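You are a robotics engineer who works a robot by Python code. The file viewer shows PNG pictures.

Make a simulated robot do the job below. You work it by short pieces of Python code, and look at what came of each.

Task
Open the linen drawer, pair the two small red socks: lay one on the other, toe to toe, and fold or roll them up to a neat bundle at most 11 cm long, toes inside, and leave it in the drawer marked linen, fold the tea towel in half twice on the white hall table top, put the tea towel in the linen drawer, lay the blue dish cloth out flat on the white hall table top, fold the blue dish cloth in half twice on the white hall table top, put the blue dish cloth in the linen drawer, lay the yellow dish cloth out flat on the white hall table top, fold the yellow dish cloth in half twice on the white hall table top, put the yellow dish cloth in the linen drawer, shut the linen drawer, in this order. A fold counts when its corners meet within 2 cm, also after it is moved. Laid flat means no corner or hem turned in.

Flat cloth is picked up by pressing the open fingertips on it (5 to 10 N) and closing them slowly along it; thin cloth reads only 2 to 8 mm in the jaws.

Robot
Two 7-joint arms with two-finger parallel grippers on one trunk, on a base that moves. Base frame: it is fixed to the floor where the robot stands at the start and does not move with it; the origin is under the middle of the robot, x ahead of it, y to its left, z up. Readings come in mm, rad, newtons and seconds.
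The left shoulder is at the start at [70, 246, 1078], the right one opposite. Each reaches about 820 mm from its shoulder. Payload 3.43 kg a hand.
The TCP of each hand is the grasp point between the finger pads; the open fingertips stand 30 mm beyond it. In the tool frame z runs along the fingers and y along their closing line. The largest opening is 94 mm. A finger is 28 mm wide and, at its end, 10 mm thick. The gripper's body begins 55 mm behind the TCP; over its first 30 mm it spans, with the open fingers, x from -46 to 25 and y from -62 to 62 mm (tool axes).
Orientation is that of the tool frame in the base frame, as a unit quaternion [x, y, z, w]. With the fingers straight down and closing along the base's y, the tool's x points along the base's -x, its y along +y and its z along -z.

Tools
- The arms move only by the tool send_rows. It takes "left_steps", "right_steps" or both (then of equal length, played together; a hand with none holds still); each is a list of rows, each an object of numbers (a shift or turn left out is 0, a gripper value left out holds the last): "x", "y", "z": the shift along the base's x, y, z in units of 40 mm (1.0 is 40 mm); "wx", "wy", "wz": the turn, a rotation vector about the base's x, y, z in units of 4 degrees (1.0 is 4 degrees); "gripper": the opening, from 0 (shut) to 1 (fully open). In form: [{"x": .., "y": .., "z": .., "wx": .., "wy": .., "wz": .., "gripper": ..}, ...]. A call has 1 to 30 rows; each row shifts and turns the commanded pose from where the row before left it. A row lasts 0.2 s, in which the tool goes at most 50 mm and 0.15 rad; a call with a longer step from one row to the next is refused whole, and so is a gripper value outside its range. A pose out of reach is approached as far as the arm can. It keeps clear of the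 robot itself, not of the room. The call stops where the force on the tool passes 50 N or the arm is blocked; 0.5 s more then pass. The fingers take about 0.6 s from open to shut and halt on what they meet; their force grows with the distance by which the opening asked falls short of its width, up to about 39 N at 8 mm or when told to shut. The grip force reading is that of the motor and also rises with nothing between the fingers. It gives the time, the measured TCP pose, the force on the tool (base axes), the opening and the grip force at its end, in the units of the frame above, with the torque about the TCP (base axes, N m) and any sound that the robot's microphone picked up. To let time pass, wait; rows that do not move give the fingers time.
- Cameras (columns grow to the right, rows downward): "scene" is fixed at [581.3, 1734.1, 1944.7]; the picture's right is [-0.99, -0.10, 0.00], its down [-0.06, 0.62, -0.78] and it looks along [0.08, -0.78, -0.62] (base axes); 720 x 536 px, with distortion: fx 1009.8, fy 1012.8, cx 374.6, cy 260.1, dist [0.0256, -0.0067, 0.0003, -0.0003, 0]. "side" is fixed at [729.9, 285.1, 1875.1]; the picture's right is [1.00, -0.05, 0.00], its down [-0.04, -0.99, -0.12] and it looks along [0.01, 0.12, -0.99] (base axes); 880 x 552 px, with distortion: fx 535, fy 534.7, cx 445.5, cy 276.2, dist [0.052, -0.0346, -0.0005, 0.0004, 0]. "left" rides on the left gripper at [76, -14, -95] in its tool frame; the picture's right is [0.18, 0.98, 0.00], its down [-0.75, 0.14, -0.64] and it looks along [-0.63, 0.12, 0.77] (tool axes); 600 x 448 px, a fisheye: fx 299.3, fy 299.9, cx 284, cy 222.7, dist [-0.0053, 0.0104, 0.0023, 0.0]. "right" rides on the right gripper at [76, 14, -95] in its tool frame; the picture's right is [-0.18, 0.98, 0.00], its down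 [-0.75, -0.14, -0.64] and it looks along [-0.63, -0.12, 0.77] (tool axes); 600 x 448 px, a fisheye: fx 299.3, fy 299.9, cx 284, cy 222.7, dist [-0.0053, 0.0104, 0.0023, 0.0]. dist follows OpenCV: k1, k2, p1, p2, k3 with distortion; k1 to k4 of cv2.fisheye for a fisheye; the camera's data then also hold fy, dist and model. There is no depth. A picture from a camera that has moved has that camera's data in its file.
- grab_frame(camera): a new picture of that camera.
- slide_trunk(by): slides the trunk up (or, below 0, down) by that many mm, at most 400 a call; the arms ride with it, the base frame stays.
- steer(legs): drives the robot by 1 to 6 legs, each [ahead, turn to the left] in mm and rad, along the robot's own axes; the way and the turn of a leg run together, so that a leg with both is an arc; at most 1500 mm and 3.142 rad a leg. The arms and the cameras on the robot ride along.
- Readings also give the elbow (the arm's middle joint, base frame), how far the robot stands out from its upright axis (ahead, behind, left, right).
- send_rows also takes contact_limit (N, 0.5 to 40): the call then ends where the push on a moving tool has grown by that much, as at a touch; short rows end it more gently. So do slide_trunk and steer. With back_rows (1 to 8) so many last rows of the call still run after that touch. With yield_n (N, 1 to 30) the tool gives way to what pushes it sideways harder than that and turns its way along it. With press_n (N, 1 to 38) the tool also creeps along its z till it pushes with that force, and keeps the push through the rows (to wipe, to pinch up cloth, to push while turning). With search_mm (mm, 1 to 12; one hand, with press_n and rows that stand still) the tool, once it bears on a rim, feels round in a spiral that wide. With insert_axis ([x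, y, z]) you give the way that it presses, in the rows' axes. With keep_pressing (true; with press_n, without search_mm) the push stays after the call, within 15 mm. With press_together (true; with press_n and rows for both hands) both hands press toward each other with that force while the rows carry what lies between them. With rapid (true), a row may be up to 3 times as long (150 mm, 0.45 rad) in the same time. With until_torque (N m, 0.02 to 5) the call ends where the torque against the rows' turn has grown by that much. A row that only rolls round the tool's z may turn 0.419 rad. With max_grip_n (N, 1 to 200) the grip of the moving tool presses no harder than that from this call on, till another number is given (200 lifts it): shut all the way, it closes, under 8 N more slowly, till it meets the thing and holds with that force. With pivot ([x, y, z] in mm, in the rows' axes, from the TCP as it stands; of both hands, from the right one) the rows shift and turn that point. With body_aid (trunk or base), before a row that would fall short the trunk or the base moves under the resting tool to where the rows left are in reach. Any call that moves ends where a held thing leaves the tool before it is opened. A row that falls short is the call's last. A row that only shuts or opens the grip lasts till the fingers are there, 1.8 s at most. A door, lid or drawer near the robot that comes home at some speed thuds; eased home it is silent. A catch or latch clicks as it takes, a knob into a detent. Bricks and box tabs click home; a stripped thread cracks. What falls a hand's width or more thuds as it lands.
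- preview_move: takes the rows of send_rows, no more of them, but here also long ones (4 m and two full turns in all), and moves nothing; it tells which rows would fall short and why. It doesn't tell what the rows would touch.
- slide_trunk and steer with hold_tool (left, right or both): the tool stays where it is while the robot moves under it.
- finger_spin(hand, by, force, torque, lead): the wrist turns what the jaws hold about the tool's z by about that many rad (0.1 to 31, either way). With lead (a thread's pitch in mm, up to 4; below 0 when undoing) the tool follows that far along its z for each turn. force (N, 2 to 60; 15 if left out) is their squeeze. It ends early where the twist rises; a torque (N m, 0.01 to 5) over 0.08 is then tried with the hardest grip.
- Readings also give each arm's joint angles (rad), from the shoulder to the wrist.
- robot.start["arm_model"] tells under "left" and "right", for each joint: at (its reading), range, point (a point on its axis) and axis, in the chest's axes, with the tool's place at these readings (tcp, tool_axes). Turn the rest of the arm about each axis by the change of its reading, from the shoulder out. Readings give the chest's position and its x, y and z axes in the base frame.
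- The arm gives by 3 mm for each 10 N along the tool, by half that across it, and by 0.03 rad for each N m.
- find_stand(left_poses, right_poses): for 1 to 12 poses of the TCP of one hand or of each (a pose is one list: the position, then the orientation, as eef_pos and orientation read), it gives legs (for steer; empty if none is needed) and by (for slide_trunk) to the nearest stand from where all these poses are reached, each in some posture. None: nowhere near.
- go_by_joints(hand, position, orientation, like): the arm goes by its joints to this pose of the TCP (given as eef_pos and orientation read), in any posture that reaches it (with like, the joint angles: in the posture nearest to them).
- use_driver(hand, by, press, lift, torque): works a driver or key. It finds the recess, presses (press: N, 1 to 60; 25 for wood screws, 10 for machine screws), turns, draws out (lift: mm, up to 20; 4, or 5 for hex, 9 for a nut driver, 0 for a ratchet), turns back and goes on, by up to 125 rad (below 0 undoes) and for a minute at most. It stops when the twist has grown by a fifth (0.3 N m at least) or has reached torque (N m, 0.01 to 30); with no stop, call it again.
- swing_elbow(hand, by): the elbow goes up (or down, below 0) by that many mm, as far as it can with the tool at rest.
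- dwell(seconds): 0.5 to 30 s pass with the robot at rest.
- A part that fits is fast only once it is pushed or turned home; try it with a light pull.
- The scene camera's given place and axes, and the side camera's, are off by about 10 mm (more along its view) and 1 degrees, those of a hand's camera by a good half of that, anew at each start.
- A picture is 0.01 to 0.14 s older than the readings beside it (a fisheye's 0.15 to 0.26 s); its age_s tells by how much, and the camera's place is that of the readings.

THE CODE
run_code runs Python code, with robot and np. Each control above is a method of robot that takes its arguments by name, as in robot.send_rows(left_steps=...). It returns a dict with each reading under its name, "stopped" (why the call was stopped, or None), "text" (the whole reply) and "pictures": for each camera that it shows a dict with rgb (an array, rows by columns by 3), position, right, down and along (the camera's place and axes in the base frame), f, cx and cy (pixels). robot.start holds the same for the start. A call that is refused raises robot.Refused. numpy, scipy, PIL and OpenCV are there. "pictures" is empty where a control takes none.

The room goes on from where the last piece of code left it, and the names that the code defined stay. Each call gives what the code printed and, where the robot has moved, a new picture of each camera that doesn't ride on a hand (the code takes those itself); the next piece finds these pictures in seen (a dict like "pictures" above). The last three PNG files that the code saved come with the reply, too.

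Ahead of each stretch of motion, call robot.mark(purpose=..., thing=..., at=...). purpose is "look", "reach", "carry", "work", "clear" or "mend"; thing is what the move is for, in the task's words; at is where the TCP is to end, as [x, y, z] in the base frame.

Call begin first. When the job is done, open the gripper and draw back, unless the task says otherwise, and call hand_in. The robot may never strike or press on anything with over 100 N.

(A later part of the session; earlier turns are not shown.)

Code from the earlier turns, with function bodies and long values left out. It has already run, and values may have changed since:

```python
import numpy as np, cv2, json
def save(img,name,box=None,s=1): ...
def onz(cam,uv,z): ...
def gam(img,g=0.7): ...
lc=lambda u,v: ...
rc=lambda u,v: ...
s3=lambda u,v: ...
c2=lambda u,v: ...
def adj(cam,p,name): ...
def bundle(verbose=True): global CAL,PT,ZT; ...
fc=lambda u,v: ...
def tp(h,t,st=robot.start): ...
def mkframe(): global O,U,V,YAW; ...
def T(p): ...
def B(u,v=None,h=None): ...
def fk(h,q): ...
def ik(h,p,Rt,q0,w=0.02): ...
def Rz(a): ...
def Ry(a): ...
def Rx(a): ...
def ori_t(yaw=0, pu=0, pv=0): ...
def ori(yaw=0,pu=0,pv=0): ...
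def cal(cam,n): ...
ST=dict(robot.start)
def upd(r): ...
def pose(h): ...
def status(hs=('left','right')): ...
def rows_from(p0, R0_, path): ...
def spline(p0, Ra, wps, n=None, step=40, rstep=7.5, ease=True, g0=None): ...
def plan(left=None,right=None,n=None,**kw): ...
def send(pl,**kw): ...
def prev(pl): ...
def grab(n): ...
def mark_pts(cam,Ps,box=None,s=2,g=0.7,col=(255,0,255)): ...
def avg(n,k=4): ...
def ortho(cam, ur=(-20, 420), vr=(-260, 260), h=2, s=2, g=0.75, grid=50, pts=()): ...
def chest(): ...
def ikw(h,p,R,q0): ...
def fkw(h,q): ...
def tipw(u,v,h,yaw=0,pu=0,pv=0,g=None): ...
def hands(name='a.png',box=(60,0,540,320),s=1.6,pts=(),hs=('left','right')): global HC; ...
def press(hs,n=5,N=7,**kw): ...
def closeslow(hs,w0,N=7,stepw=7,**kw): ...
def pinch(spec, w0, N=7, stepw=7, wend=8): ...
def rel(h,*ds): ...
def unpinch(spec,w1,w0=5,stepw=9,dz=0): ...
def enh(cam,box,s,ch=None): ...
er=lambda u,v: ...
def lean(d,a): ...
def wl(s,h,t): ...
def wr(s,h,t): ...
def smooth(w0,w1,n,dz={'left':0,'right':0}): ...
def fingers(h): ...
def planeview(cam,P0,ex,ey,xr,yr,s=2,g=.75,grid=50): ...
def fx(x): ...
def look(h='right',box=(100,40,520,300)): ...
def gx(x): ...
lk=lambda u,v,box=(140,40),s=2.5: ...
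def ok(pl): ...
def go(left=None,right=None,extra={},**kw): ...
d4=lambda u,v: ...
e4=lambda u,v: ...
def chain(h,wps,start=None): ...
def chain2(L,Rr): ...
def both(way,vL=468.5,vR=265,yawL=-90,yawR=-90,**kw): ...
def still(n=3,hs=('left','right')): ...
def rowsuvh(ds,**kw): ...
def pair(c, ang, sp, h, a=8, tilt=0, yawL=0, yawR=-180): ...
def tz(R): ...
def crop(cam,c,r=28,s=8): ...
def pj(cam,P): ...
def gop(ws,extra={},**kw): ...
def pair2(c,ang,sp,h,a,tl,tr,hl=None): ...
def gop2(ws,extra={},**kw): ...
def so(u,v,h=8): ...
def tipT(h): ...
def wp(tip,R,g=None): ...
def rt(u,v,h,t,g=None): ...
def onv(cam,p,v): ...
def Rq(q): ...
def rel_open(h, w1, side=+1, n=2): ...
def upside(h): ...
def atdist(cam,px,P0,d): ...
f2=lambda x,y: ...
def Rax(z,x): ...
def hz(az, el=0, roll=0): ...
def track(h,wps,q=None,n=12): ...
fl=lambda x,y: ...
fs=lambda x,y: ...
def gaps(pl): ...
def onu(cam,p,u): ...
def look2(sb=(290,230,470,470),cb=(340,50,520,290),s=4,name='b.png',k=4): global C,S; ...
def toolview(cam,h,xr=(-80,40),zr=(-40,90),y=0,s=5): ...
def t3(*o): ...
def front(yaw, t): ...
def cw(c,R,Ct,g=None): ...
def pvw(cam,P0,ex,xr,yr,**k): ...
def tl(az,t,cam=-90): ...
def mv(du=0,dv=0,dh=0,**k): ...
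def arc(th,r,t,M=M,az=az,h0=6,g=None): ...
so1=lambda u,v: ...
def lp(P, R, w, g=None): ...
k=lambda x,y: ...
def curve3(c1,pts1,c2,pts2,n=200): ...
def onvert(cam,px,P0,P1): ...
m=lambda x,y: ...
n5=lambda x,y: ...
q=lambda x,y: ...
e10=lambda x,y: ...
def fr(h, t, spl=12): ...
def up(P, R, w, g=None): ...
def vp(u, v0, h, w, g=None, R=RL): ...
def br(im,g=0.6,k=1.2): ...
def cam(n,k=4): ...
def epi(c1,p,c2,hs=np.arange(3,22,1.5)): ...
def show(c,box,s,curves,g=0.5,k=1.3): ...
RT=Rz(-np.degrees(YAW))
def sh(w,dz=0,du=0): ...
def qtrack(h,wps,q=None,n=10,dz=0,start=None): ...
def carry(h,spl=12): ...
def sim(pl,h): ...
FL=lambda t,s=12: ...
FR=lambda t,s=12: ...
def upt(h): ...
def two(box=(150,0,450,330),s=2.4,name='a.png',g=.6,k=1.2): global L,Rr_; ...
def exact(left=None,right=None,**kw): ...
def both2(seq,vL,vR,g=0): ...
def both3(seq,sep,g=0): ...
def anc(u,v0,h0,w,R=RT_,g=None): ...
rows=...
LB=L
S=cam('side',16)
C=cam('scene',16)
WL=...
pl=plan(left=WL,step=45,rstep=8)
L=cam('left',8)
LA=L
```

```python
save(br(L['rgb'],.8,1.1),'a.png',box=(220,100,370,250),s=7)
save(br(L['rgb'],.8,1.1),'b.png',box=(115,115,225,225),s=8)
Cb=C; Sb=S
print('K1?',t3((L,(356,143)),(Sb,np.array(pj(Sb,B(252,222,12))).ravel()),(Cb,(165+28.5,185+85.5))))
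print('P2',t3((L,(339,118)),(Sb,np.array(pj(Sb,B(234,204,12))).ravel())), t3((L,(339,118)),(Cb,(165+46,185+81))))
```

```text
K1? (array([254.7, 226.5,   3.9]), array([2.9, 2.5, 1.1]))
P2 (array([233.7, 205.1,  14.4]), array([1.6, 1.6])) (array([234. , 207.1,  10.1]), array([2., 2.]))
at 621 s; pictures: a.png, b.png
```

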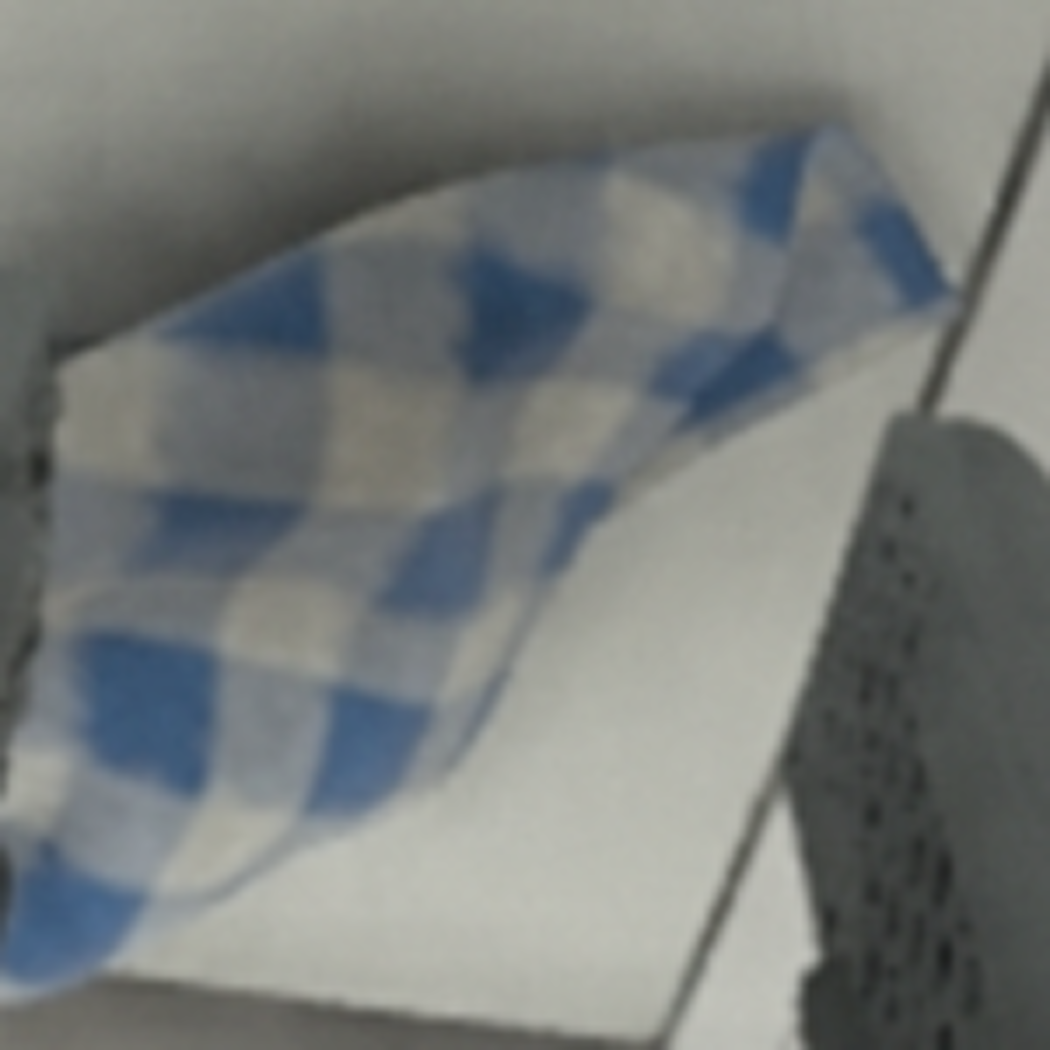

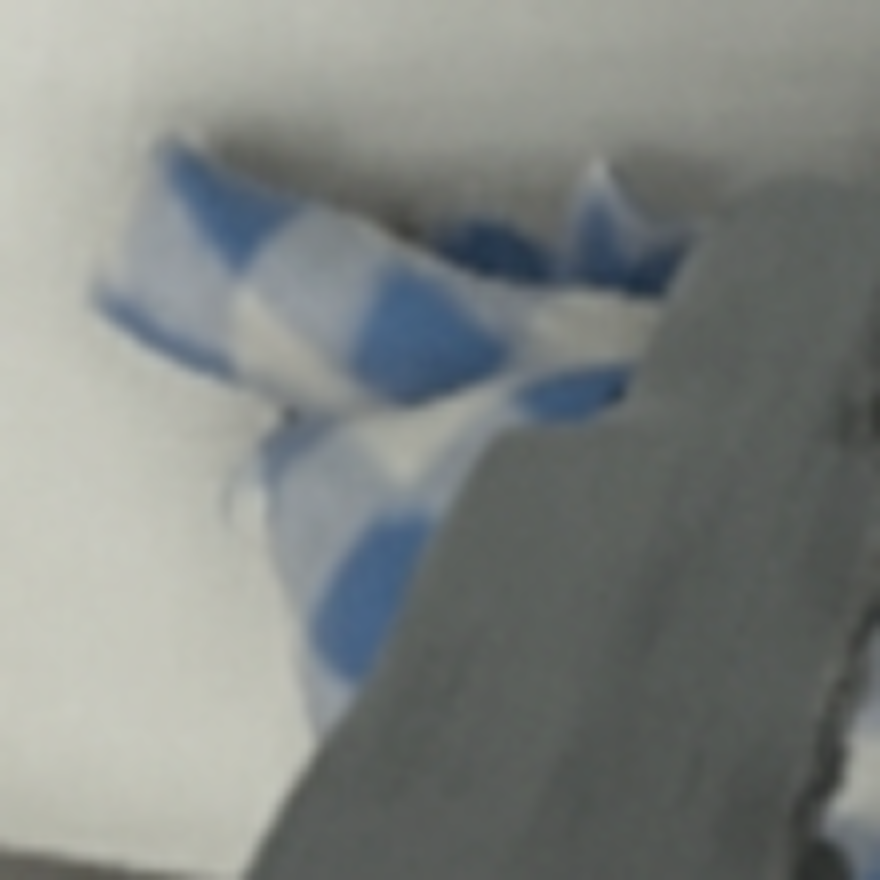

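```python
a=ortho(LA,ur=(215,295),vr=(170,245),h=4,s=7,g=0.7,grid=10); b=ortho(Cb,ur=(215,295),vr=(170,245),h=4,s=7,g=0.6,grid=10); c=ortho(Sb,ur=(215,295),vr=(170,245),h=4,s=7,g=0.6,grid=10)
save(np.hstack([a,b,c]),'a.png')
print(t3((LA,(220+780/7,100+330/7)),(Cb,(165+37,185+72))))
```

```text
(array([253.2, 206. ,  20.3]), array([1.7, 1.7]))
at 621 s; pictures: a.png
```

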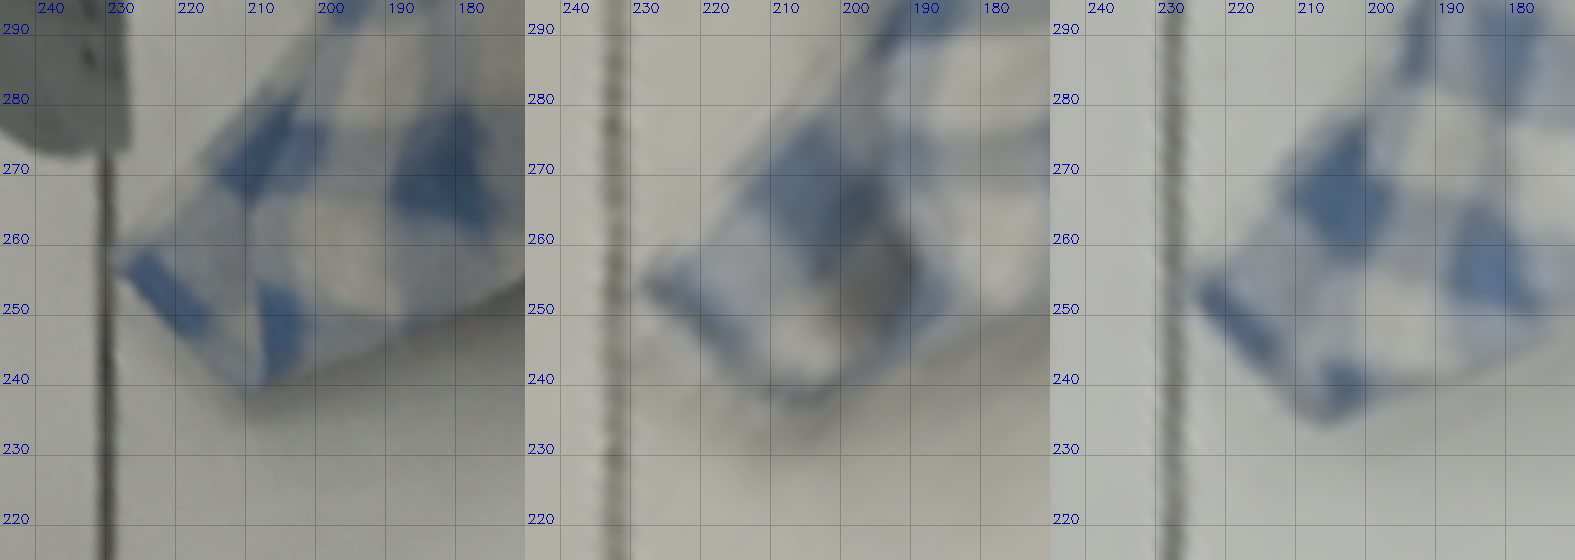

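```python
print(np.round(RT@front(-75,35),2))
P0=(256,204.5)
WL=[wp((235,195,90),front(-30,20) ,54), lp((250,210,50),front(-68,33),60), lp((P0[0],P0[1]+3,24),front(-75,35),60)]
print(np.round(RT@pose('left')[1],2), np.round(RT@front(-30,20),2))
o=qtrack('left',WL); print(o)
```

```text
[[ 0.97  0.21  0.15]
 [ 0.26 -0.79 -0.55]
 [ 0.    0.57 -0.82]]
[[-0.98  0.    0.17]
 [ 0.    1.    0.  ]
 [-0.17  0.   -0.98]] [[ 0.5   0.81  0.3 ]
 [ 0.87 -0.47 -0.17]
 [ 0.    0.34 -0.94]]
[(array([ 1.7 ,  0.59,  1.29,  1.35, -1.15, -1.23, -1.03]), 0.0), (array([ 1.49,  0.55,  1.47,  1.03, -0.78, -1.19, -2.15]), 0.0), (array([ 1.4 ,  0.47,  1.53,  0.85, -0.69, -1.27, -2.37]), 0.0)]
at 621 s; pictures: none, as the robot has not moved
```

```python
WL=[wp((232,185,98),ori(-55,12,0),52),wp((240,203,88),front(-30,20) ,56), lp((251,211,50),front(-66,33),60), lp((P0[0],P0[1]+3,22),front(-75,35),60)]
pl=plan(left=WL,step=30,rstep=8.4)
robot.mark(purpose='reach',thing='blue dish cloth',at=[float(x) for x in lp((P0[0],P0[1],8),front(-75,35),60)[0]])
if ok(pl): r=send(pl); status()
L=cam('left',6); C=cam('scene',6)
save(br(L['rgb'],.8,1.05),'a.png',box=(100,40,480,320),s=3)
save(br(C['rgb'],.7,1.15),'b.png',box=(165,185,260,290),s=8)
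```

```text
left tcp [257.9 199.4  62.9] tip [262.3 182.8  38.3] z [ 0.15 -0.56 -0.82] x [ 0.97  0.26 -0.  ] F [ 0.2 -0.4 -1. ] w 59.8 g 0.1 q [ 1.32  0.46  1.72  0.85 -0.84 -1.34 -2.31]
right tcp [  90.4 -190.   169.9] tip [  90.4 -190.1  139.9] z [ 0. -0. -1.] x [ 0. -1.  0.] F [-0.5  0.3  0.4] w 40.3 g 0.0 q [1.39 0.96 1.87 1.84 0.74 2.17 1.71]
t 626.4 stopped None chest [-413.   28.  329.]
at 626 s; pictures: scene, side, a.png, b.png
```

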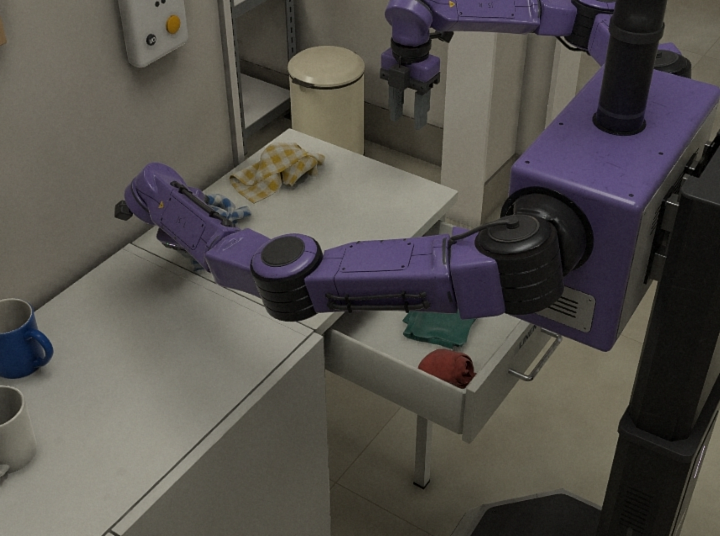

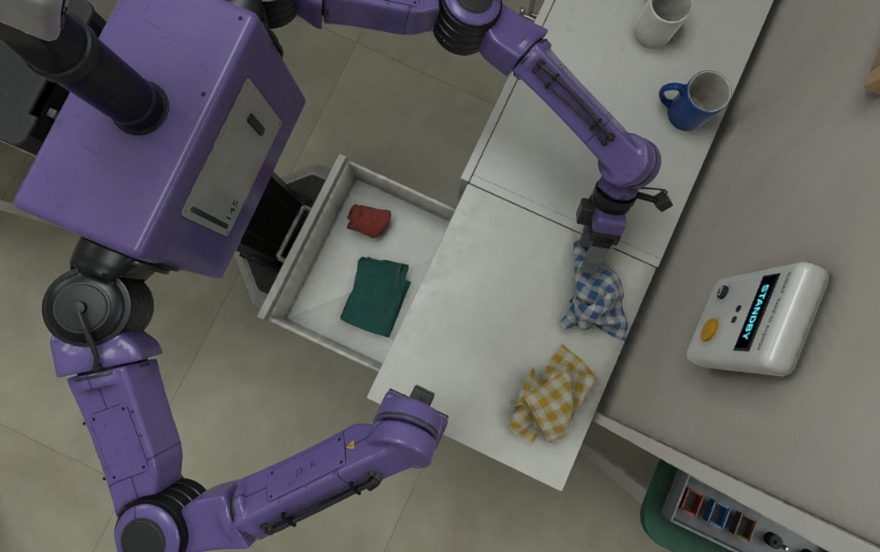

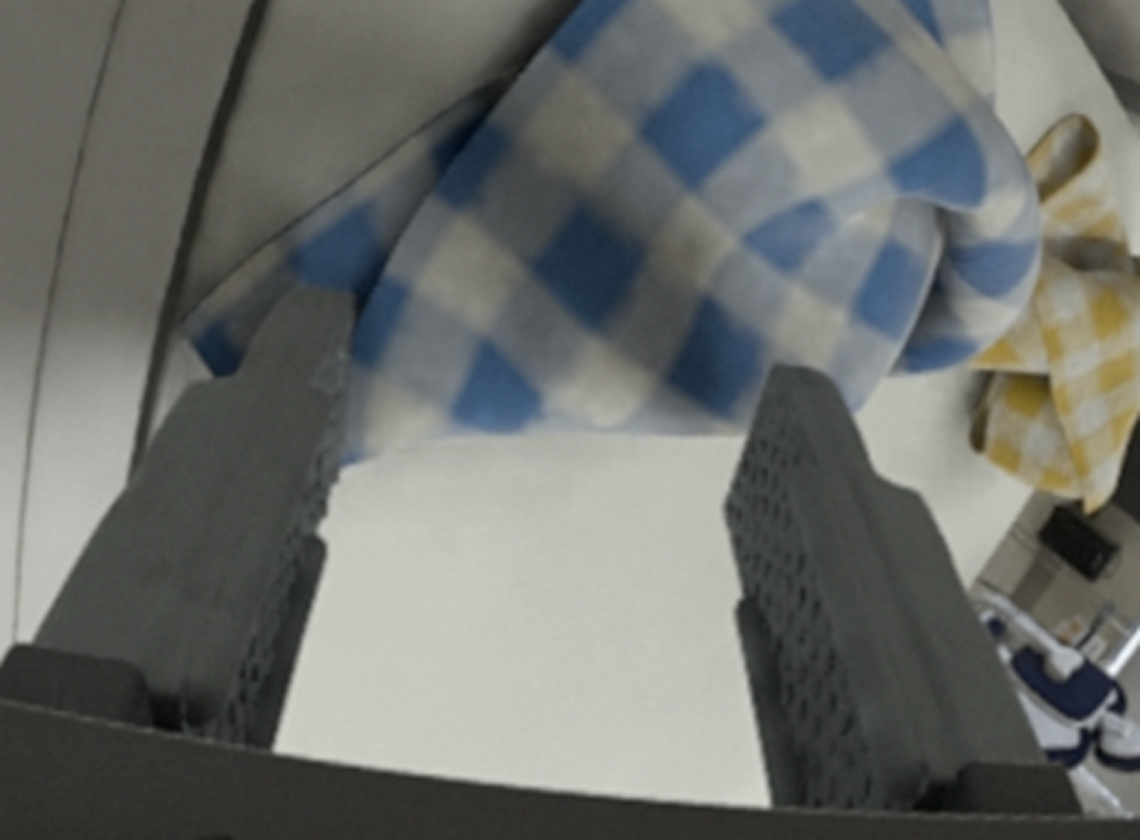

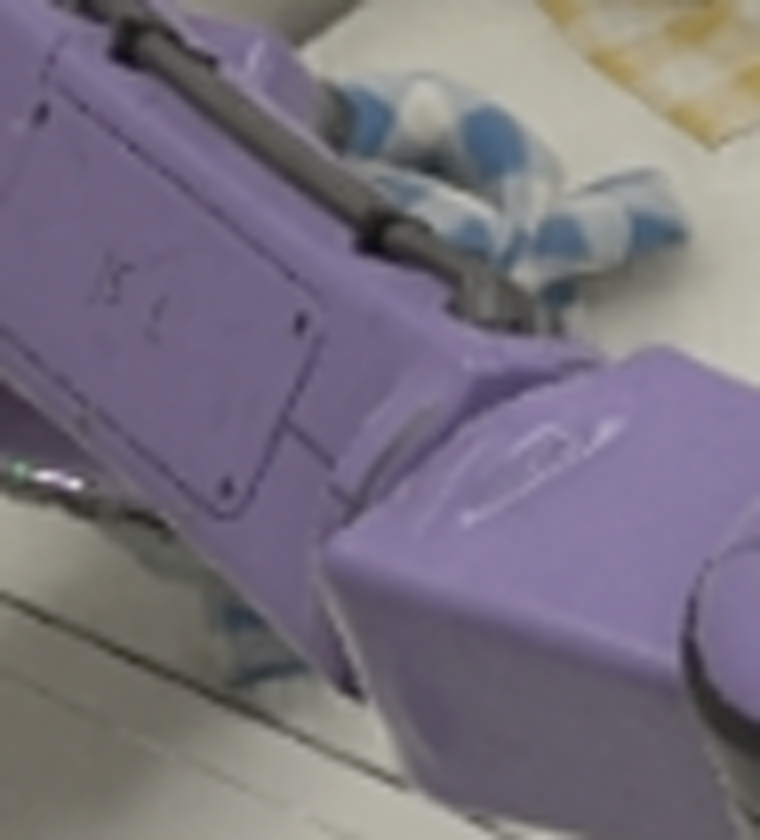

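```python
F0={'left':np.array(ST['left_wrist_force'])}
Rk=front(-75,35)
W=[lp((255.5,208,16),Rk,60),lp((256,206,12),Rk,60),lp((256,204,10),Rk,60)]+[lp((256,203.5,h),Rk,60) for h in (8.5,7,5.5,4)]
r=send(exact(W,None),contact_limit=3); print(r['stopped'])
print(np.round(np.array(ST['left_wrist_force'])-F0['left'],1), np.round(upt('left'),1))
L=cam('left',6)
save(br(L['rgb'],.8,1.05),'a.png',box=(100,40,480,320),s=3)
```

```text
STOPPED stopped in row 6 (left hand): the force on the tool changed by as much as was asked; the commanded pose now lies on the row's line, as far along as the tool got
stopped in row 6 (left hand): the force on the tool changed by as much as was asked; the commanded pose now lies on the row's line, as far along as the tool got
[ 0.4 -0.3  1.6] [[269.  157.6  44.7]
 [256.  204.9  10.5]]
at 628 s; pictures: scene, side, a.png
```

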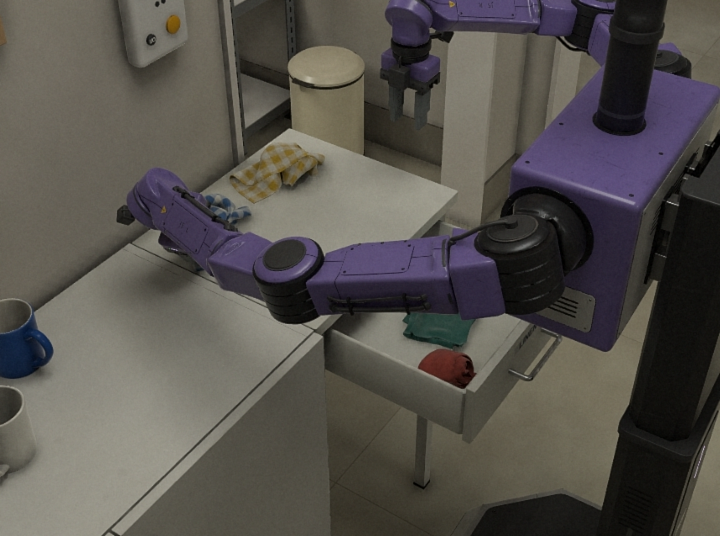

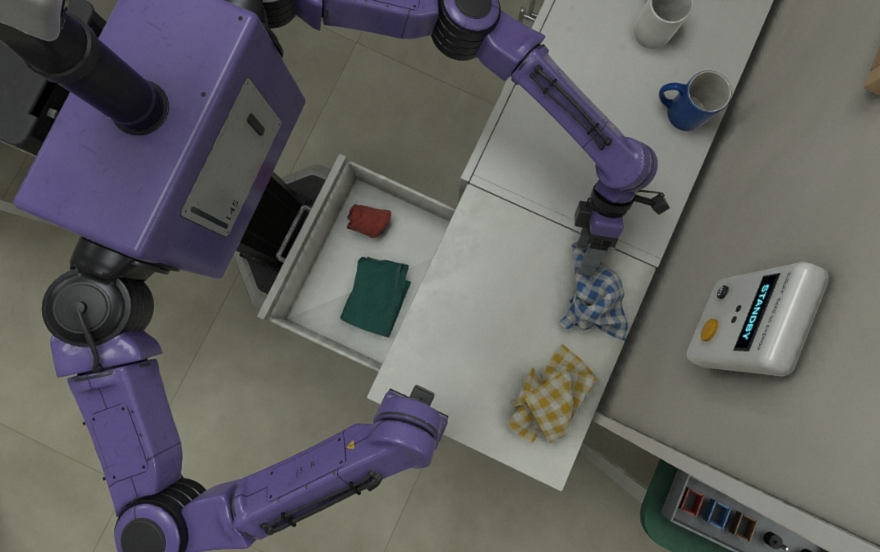

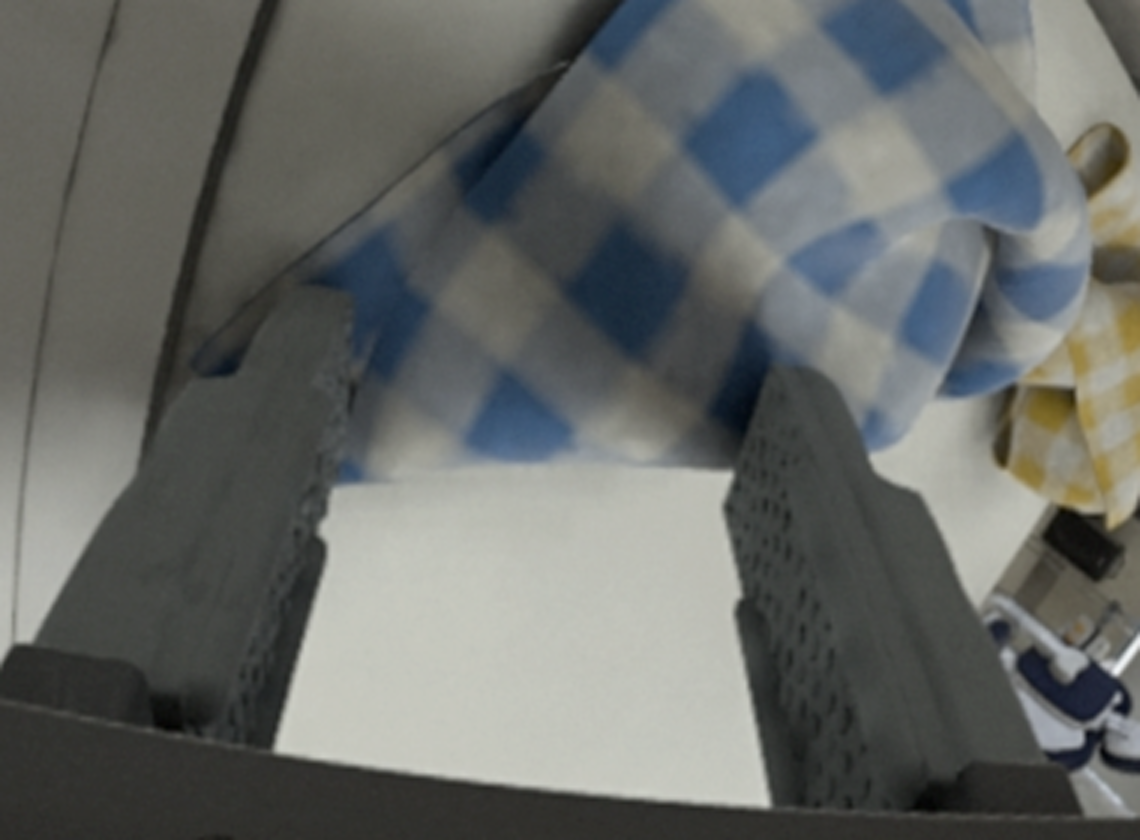

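```python
N_=16
W=[]
for i in range(1,N_+1):
    s=i/N_; s2=s*s*(3-2*s)*0.5+0.5*s
    th=2*np.degrees(np.arctan(np.tan(np.radians(36))*np.exp(-243*s2/110))); g=(th-8.6)/(72-8.6)
    W.append(lp((256+(24-256)*s2,205+(140-205)*s2,10.5),front(8-83*g,35),60))
pl=exact(W,None)
for r_ in pl['left_steps']: r_.pop('gripper',None)
pl['left_steps']=[{}]+pl['left_steps']
print(max(np.linalg.norm([r_.get(k,0) for k in ('wx','wy','wz')]) for r_ in pl['left_steps'])*4)
if ok(pl):
    robot.mark(purpose='work',thing='blue dish cloth',at=[float(x) for x in W[-1][0]])
    r=send(pl,press_n=4,insert_axis=[0,0,-1]); print(r['stopped'])
print(np.round(np.array(ST['left_wrist_force'])-F0['left'],1), np.round(upt('left'),1))
L=cam('left',6);S=cam('side',6)
save(br(L['rgb'],.8,1.05),'a.png',box=(100,0,500,320),s=3)
save(ortho(S,ur=(-40,260),vr=(-20,240),h=10,s=3.3),'b.png')
```

```text
8.354156454648844
None
[ 1.4 -0.7  5.3] [[ 72.9 146.4  45. ]
 [ 24.6 140.6  10.8]]
at 632 s; pictures: scene, side, a.png, b.png
```

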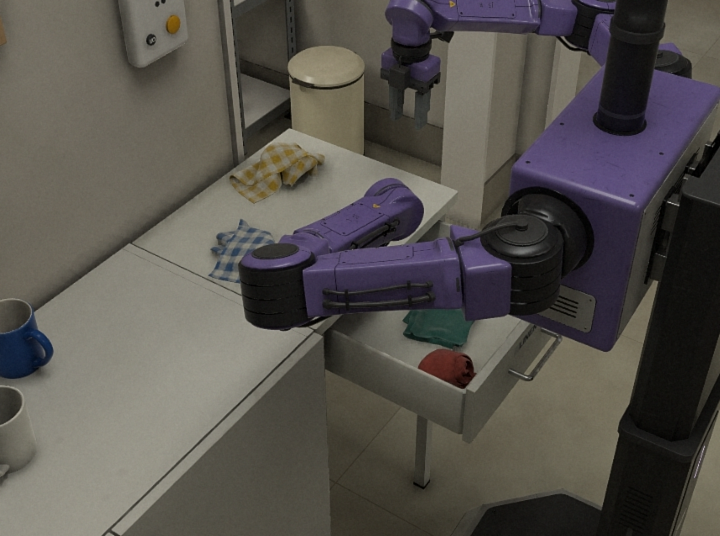

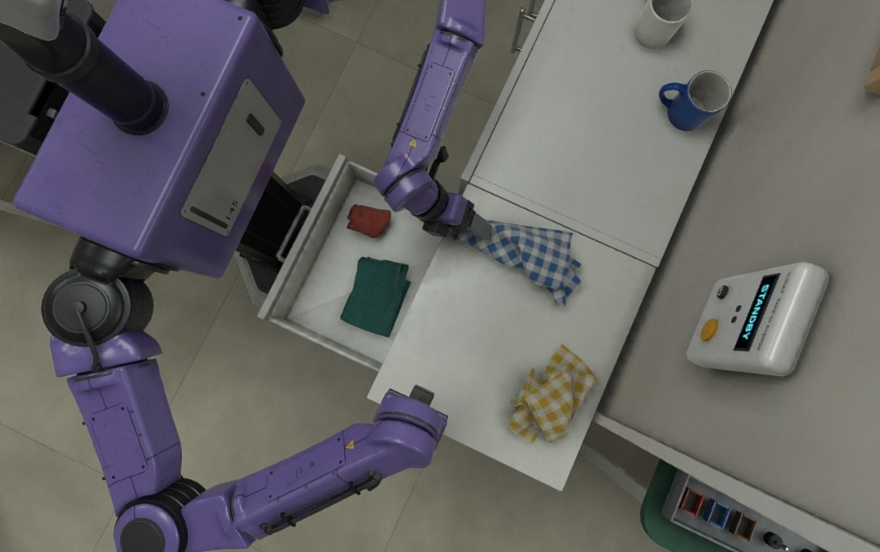

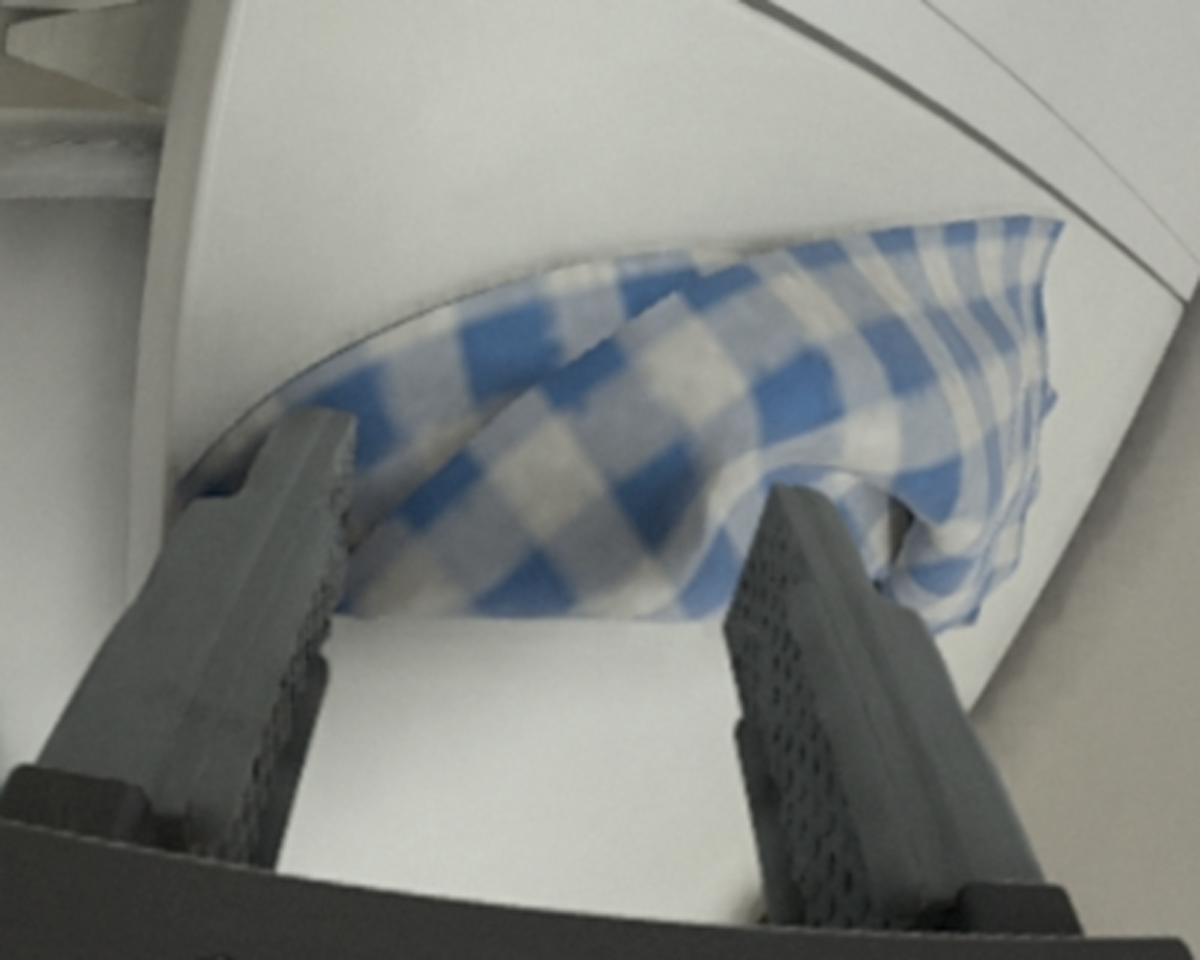

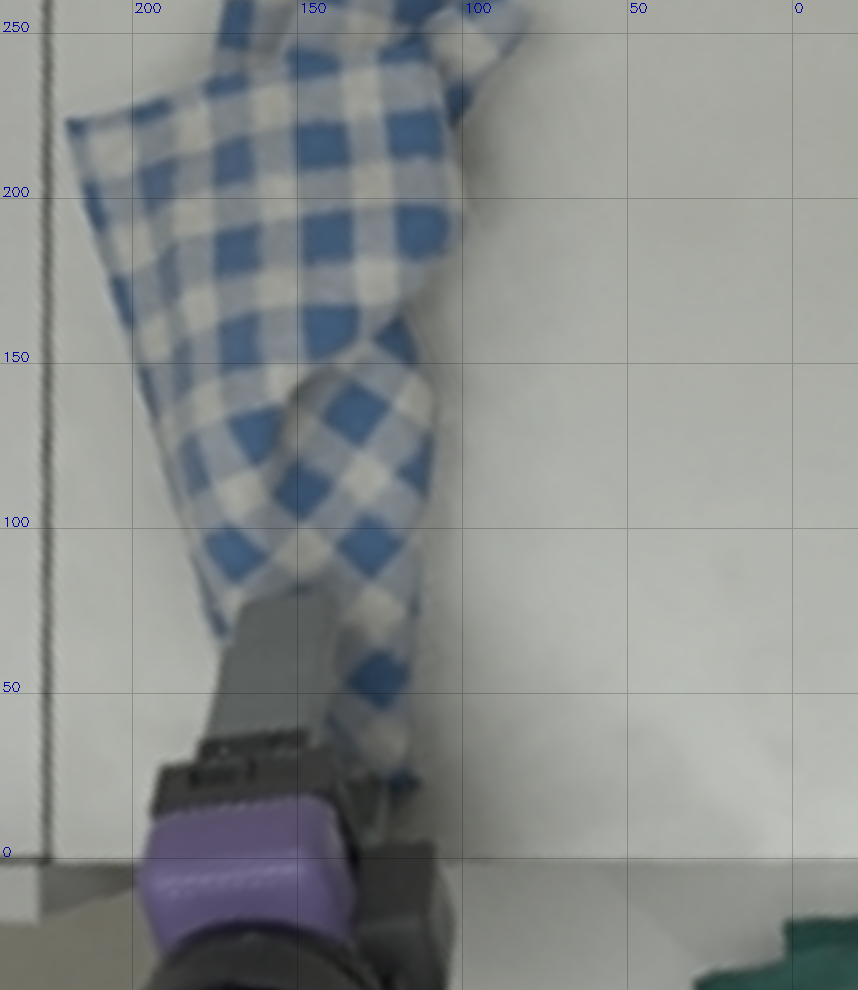

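```python
S=cam('side',16);C=cam('scene',12)
save(ortho(S,ur=(0,320),vr=(40,250),h=10,s=3.6),'b.png')
save(br(C['rgb'],.7,1.15),'c.png',box=(195,205,290,295),s=10)
```

```text
at 632 s; pictures: b.png, c.png
```

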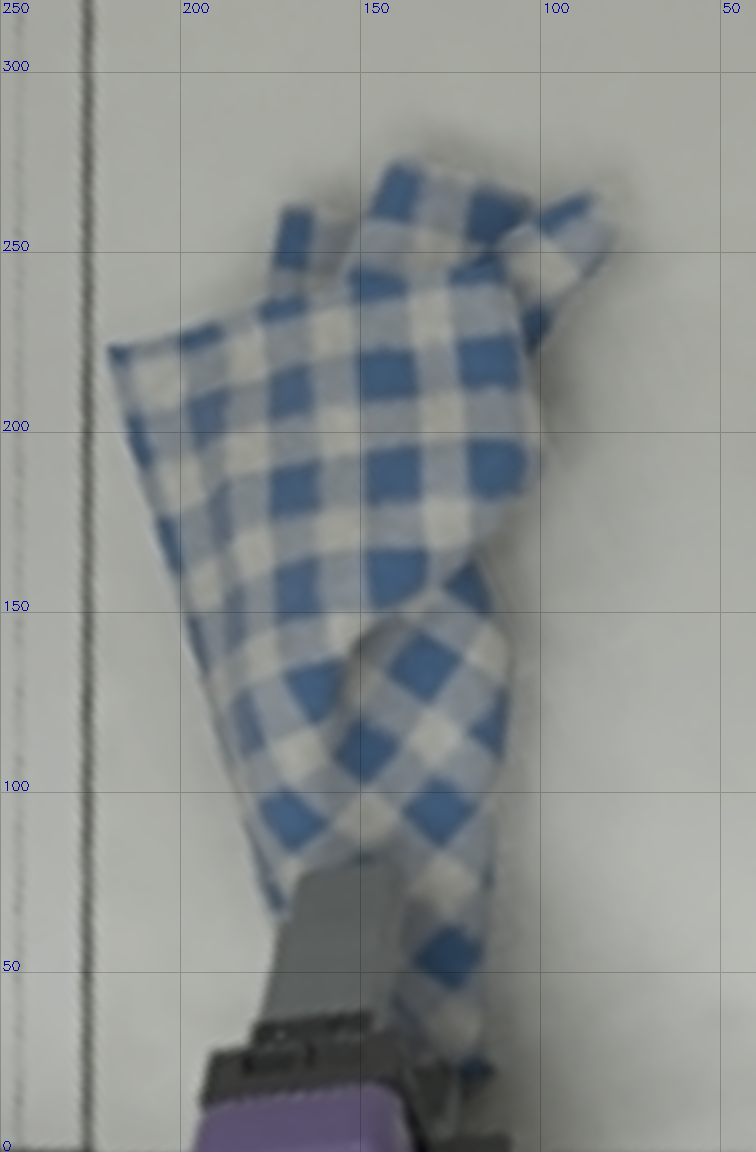

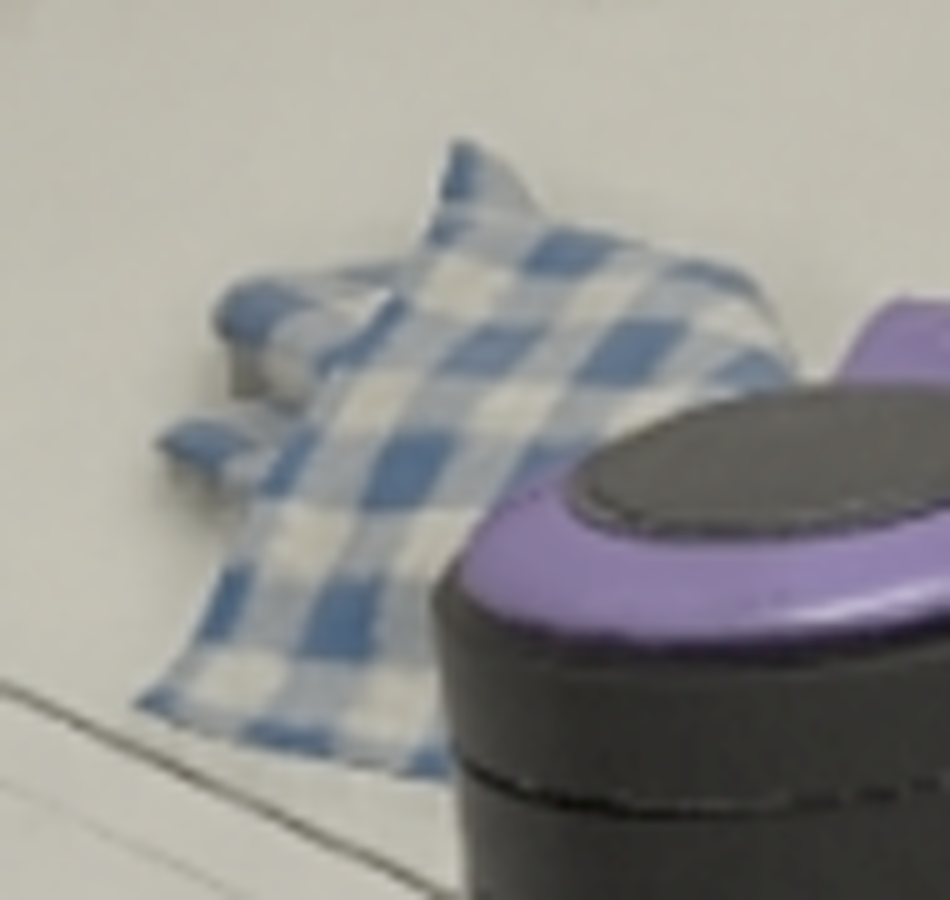

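```python
r=send(dict(left_steps=[mv(-6,0,0),mv(-6,0,0),mv(-4.5,0,0),mv(-2,0,0),mv(-1,0,3),mv(0,0,10),mv(4,3,20)])); print(r['stopped'],np.round(upt('left'),1))
Rk=front(-73,35)
Pk2=(212.4,186)
WL=[lp((60,165,75),front(-10,33),60),lp((150,190,70),front(-50,33),60),lp((Pk2[0]-3,Pk2[1]+6,40),Rk,60)]
WR=[wp((85,-90,110),fr('right',30,8),40),wp((20,20,62),fr('right',68,6),40),wp((-35,110,22),fr('right',76,4),40)]
pl=plan(left=WL,right=WR,step=30,rstep=8); print(len(pl['left_steps']),gaps(pl))
if ok(pl):
    robot.mark(purpose='reach',thing='blue dish cloth',at=[float(x) for x in wp((-4,137,6),fr('right',76,4))[0]])
    r=send(pl); status()
S=cam('side',8); two(box=(100,0,500,330),s=1.9,g=.75,k=1.1)
save(ortho(S,ur=(-60,300),vr=(40,250),h=6,s=3),'b.png')
```

```text
None [[ 57.  148.8  76.6]
 [  8.4 142.9  42.2]]
15 [321. 298. 277. 257. 239. 224. 212. 204. 200. 200. 205. 214. 227. 241. 249.]
left tcp [211.7 185.2  81.7] tip [216.8 168.8  57. ] z [ 0.17 -0.55 -0.82] x [0.96 0.29 0.  ] F [-0.  -0.6 -1. ] w 59.8 g 0.1 q [ 1.38  0.66  1.6   1.26 -0.91 -1.18 -2.12]
right tcp [-64.6 107.8  29.5] tip [-35.6 109.6  22.3] z [ 0.97  0.06 -0.24] x [ 0.07 -1.    0.01] F [ 0.2 -3.7  4. ] w 40.3 g 0.1 q [ 0.86  0.1   1.19  1.91 -1.49  2.49  2.37]
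t 638.4 stopped None chest [-413.   28.  330.]
at 638 s; pictures: scene, side, a.png, b.png
```

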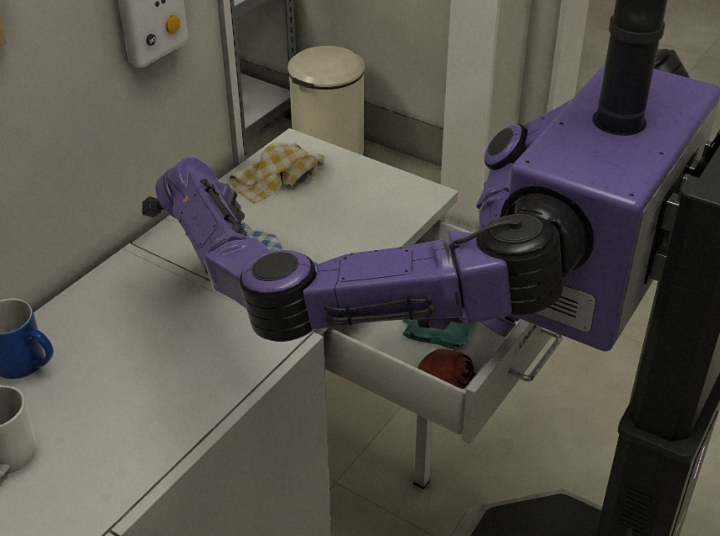

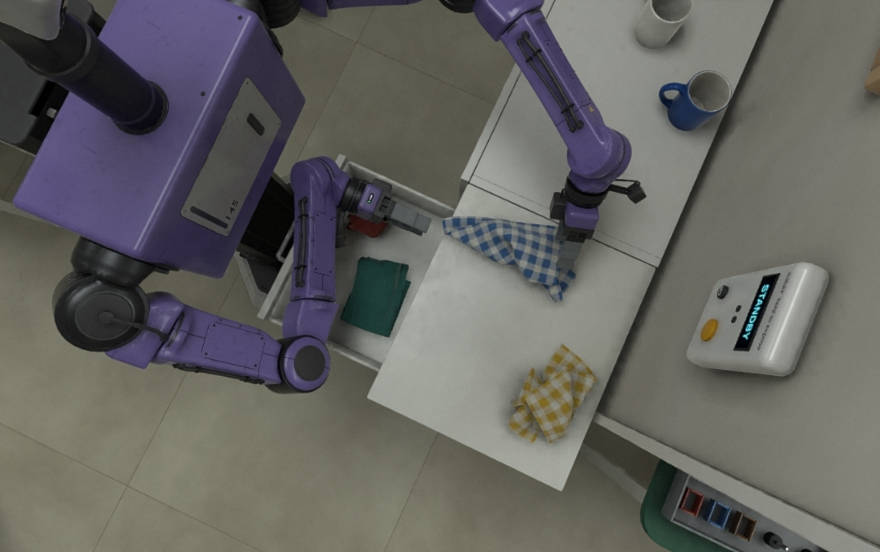

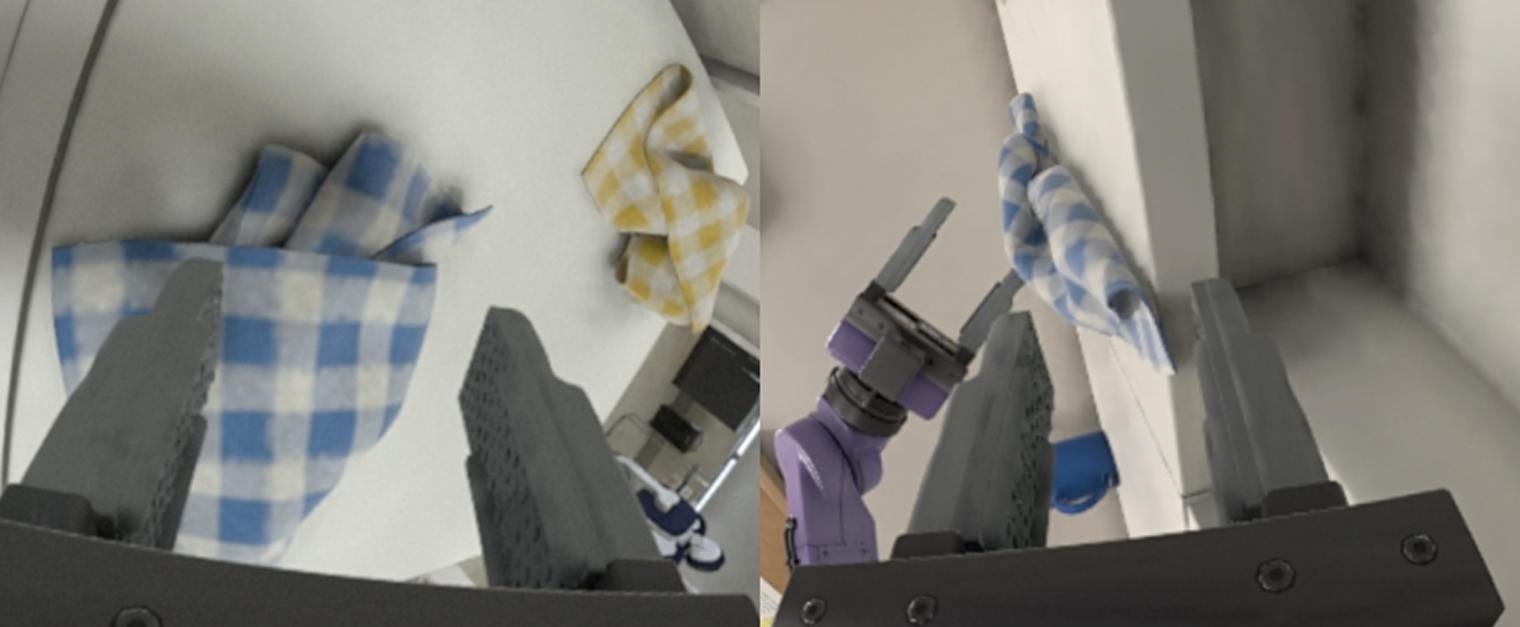

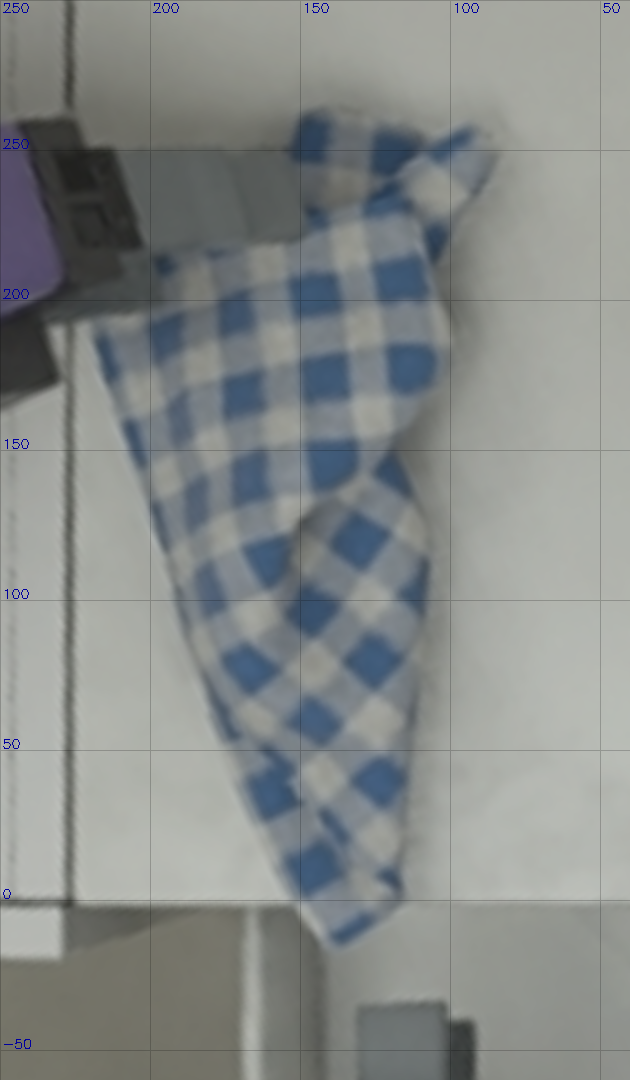

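```python
K2=t3((L,(100+53/1.9,247/1.9)),(S,np.array(pj(S,B(205,224,5))).ravel())); print(K2, T(onz(L,(100+53/1.9,247/1.9),846.9+4.5)))
F0={h:np.array(ST[h+'_wrist_force']) for h in ('left','right')}
Rg=fr('right',76,0)
WR=[wp((-34,124,13),Rg,32),wp((-29,135,7),Rg,26),wp((-20,138,5),Rg,24),wp((-10,138,4.5),Rg,24),wp((-4,138,4.5),Rg,24),wp((-3.5,138,4.5),Rg,16),wp((-3.5,138,5),Rg,8),wp((-3.5,138,5),Rg,0),wp((-3.5,138,5),Rg,0),wp((-3.5,138,5),Rg,0)]
WL=[lp((203,192,36),Rk,60),lp((197,192,30),Rk,60),lp((194,191,24),Rk,60),lp((194,190.5,19),Rk,60),lp((194,190.5,15),Rk,60),lp((194,190.5,12.5),Rk,60),lp((194,190.5,11),Rk,60),lp((194,190.5,10),Rk,60),lp((194,190.5,10),Rk,60),lp((194,190.5,10),Rk,60)]
pl=exact(WL,WR)
if ok(pl): r=send(pl); status()
for h in F0: print(h,np.round(np.array(ST[h+'_wrist_force'])-F0[h],1),np.round(upt(h),1))
S=cam('side',8); two(box=(100,0,500,330),s=1.9,g=.75,k=1.1)
save(ortho(S,ur=(-60,300),vr=(40,250),h=6,s=3),'b.png')
```

```text
(array([205.9, 224.9,   0.5]), array([0.5, 0.5])) [207.7  225.52   4.47]
left tcp [195.7 183.9  52.3] tip [200.6 167.5  27.7] z [ 0.16 -0.55 -0.82] x [ 0.96  0.29 -0.01] F [0.5 0.1 0.6] w 59.8 g 0.1 q [ 1.32  0.7   1.6   1.31 -0.96 -1.12 -2.13]
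right tcp [-32.6 137.9  12.6] tip [ -3.5 137.9   5.3] z [ 0.97  0.   -0.24] x [ 0. -1. -0.] F [-0.5 -3.3  4. ] w 1.8 g 38.6 q [ 0.85 -0.01  1.24  1.69 -1.35  2.37  2.5 ]
t 640.6 stopped None chest [-413.   28.  329.]
left [0.8 0.4 1.6] [[207.9 144.   44.7]
 [193.3 190.9  10.6]]
right [-0.5  0.7  0. ] [[ -3.2 137.9   6.2]
 [ -3.7 137.9   4.4]]
at 641 s; pictures: scene, side, a.png, b.png
```

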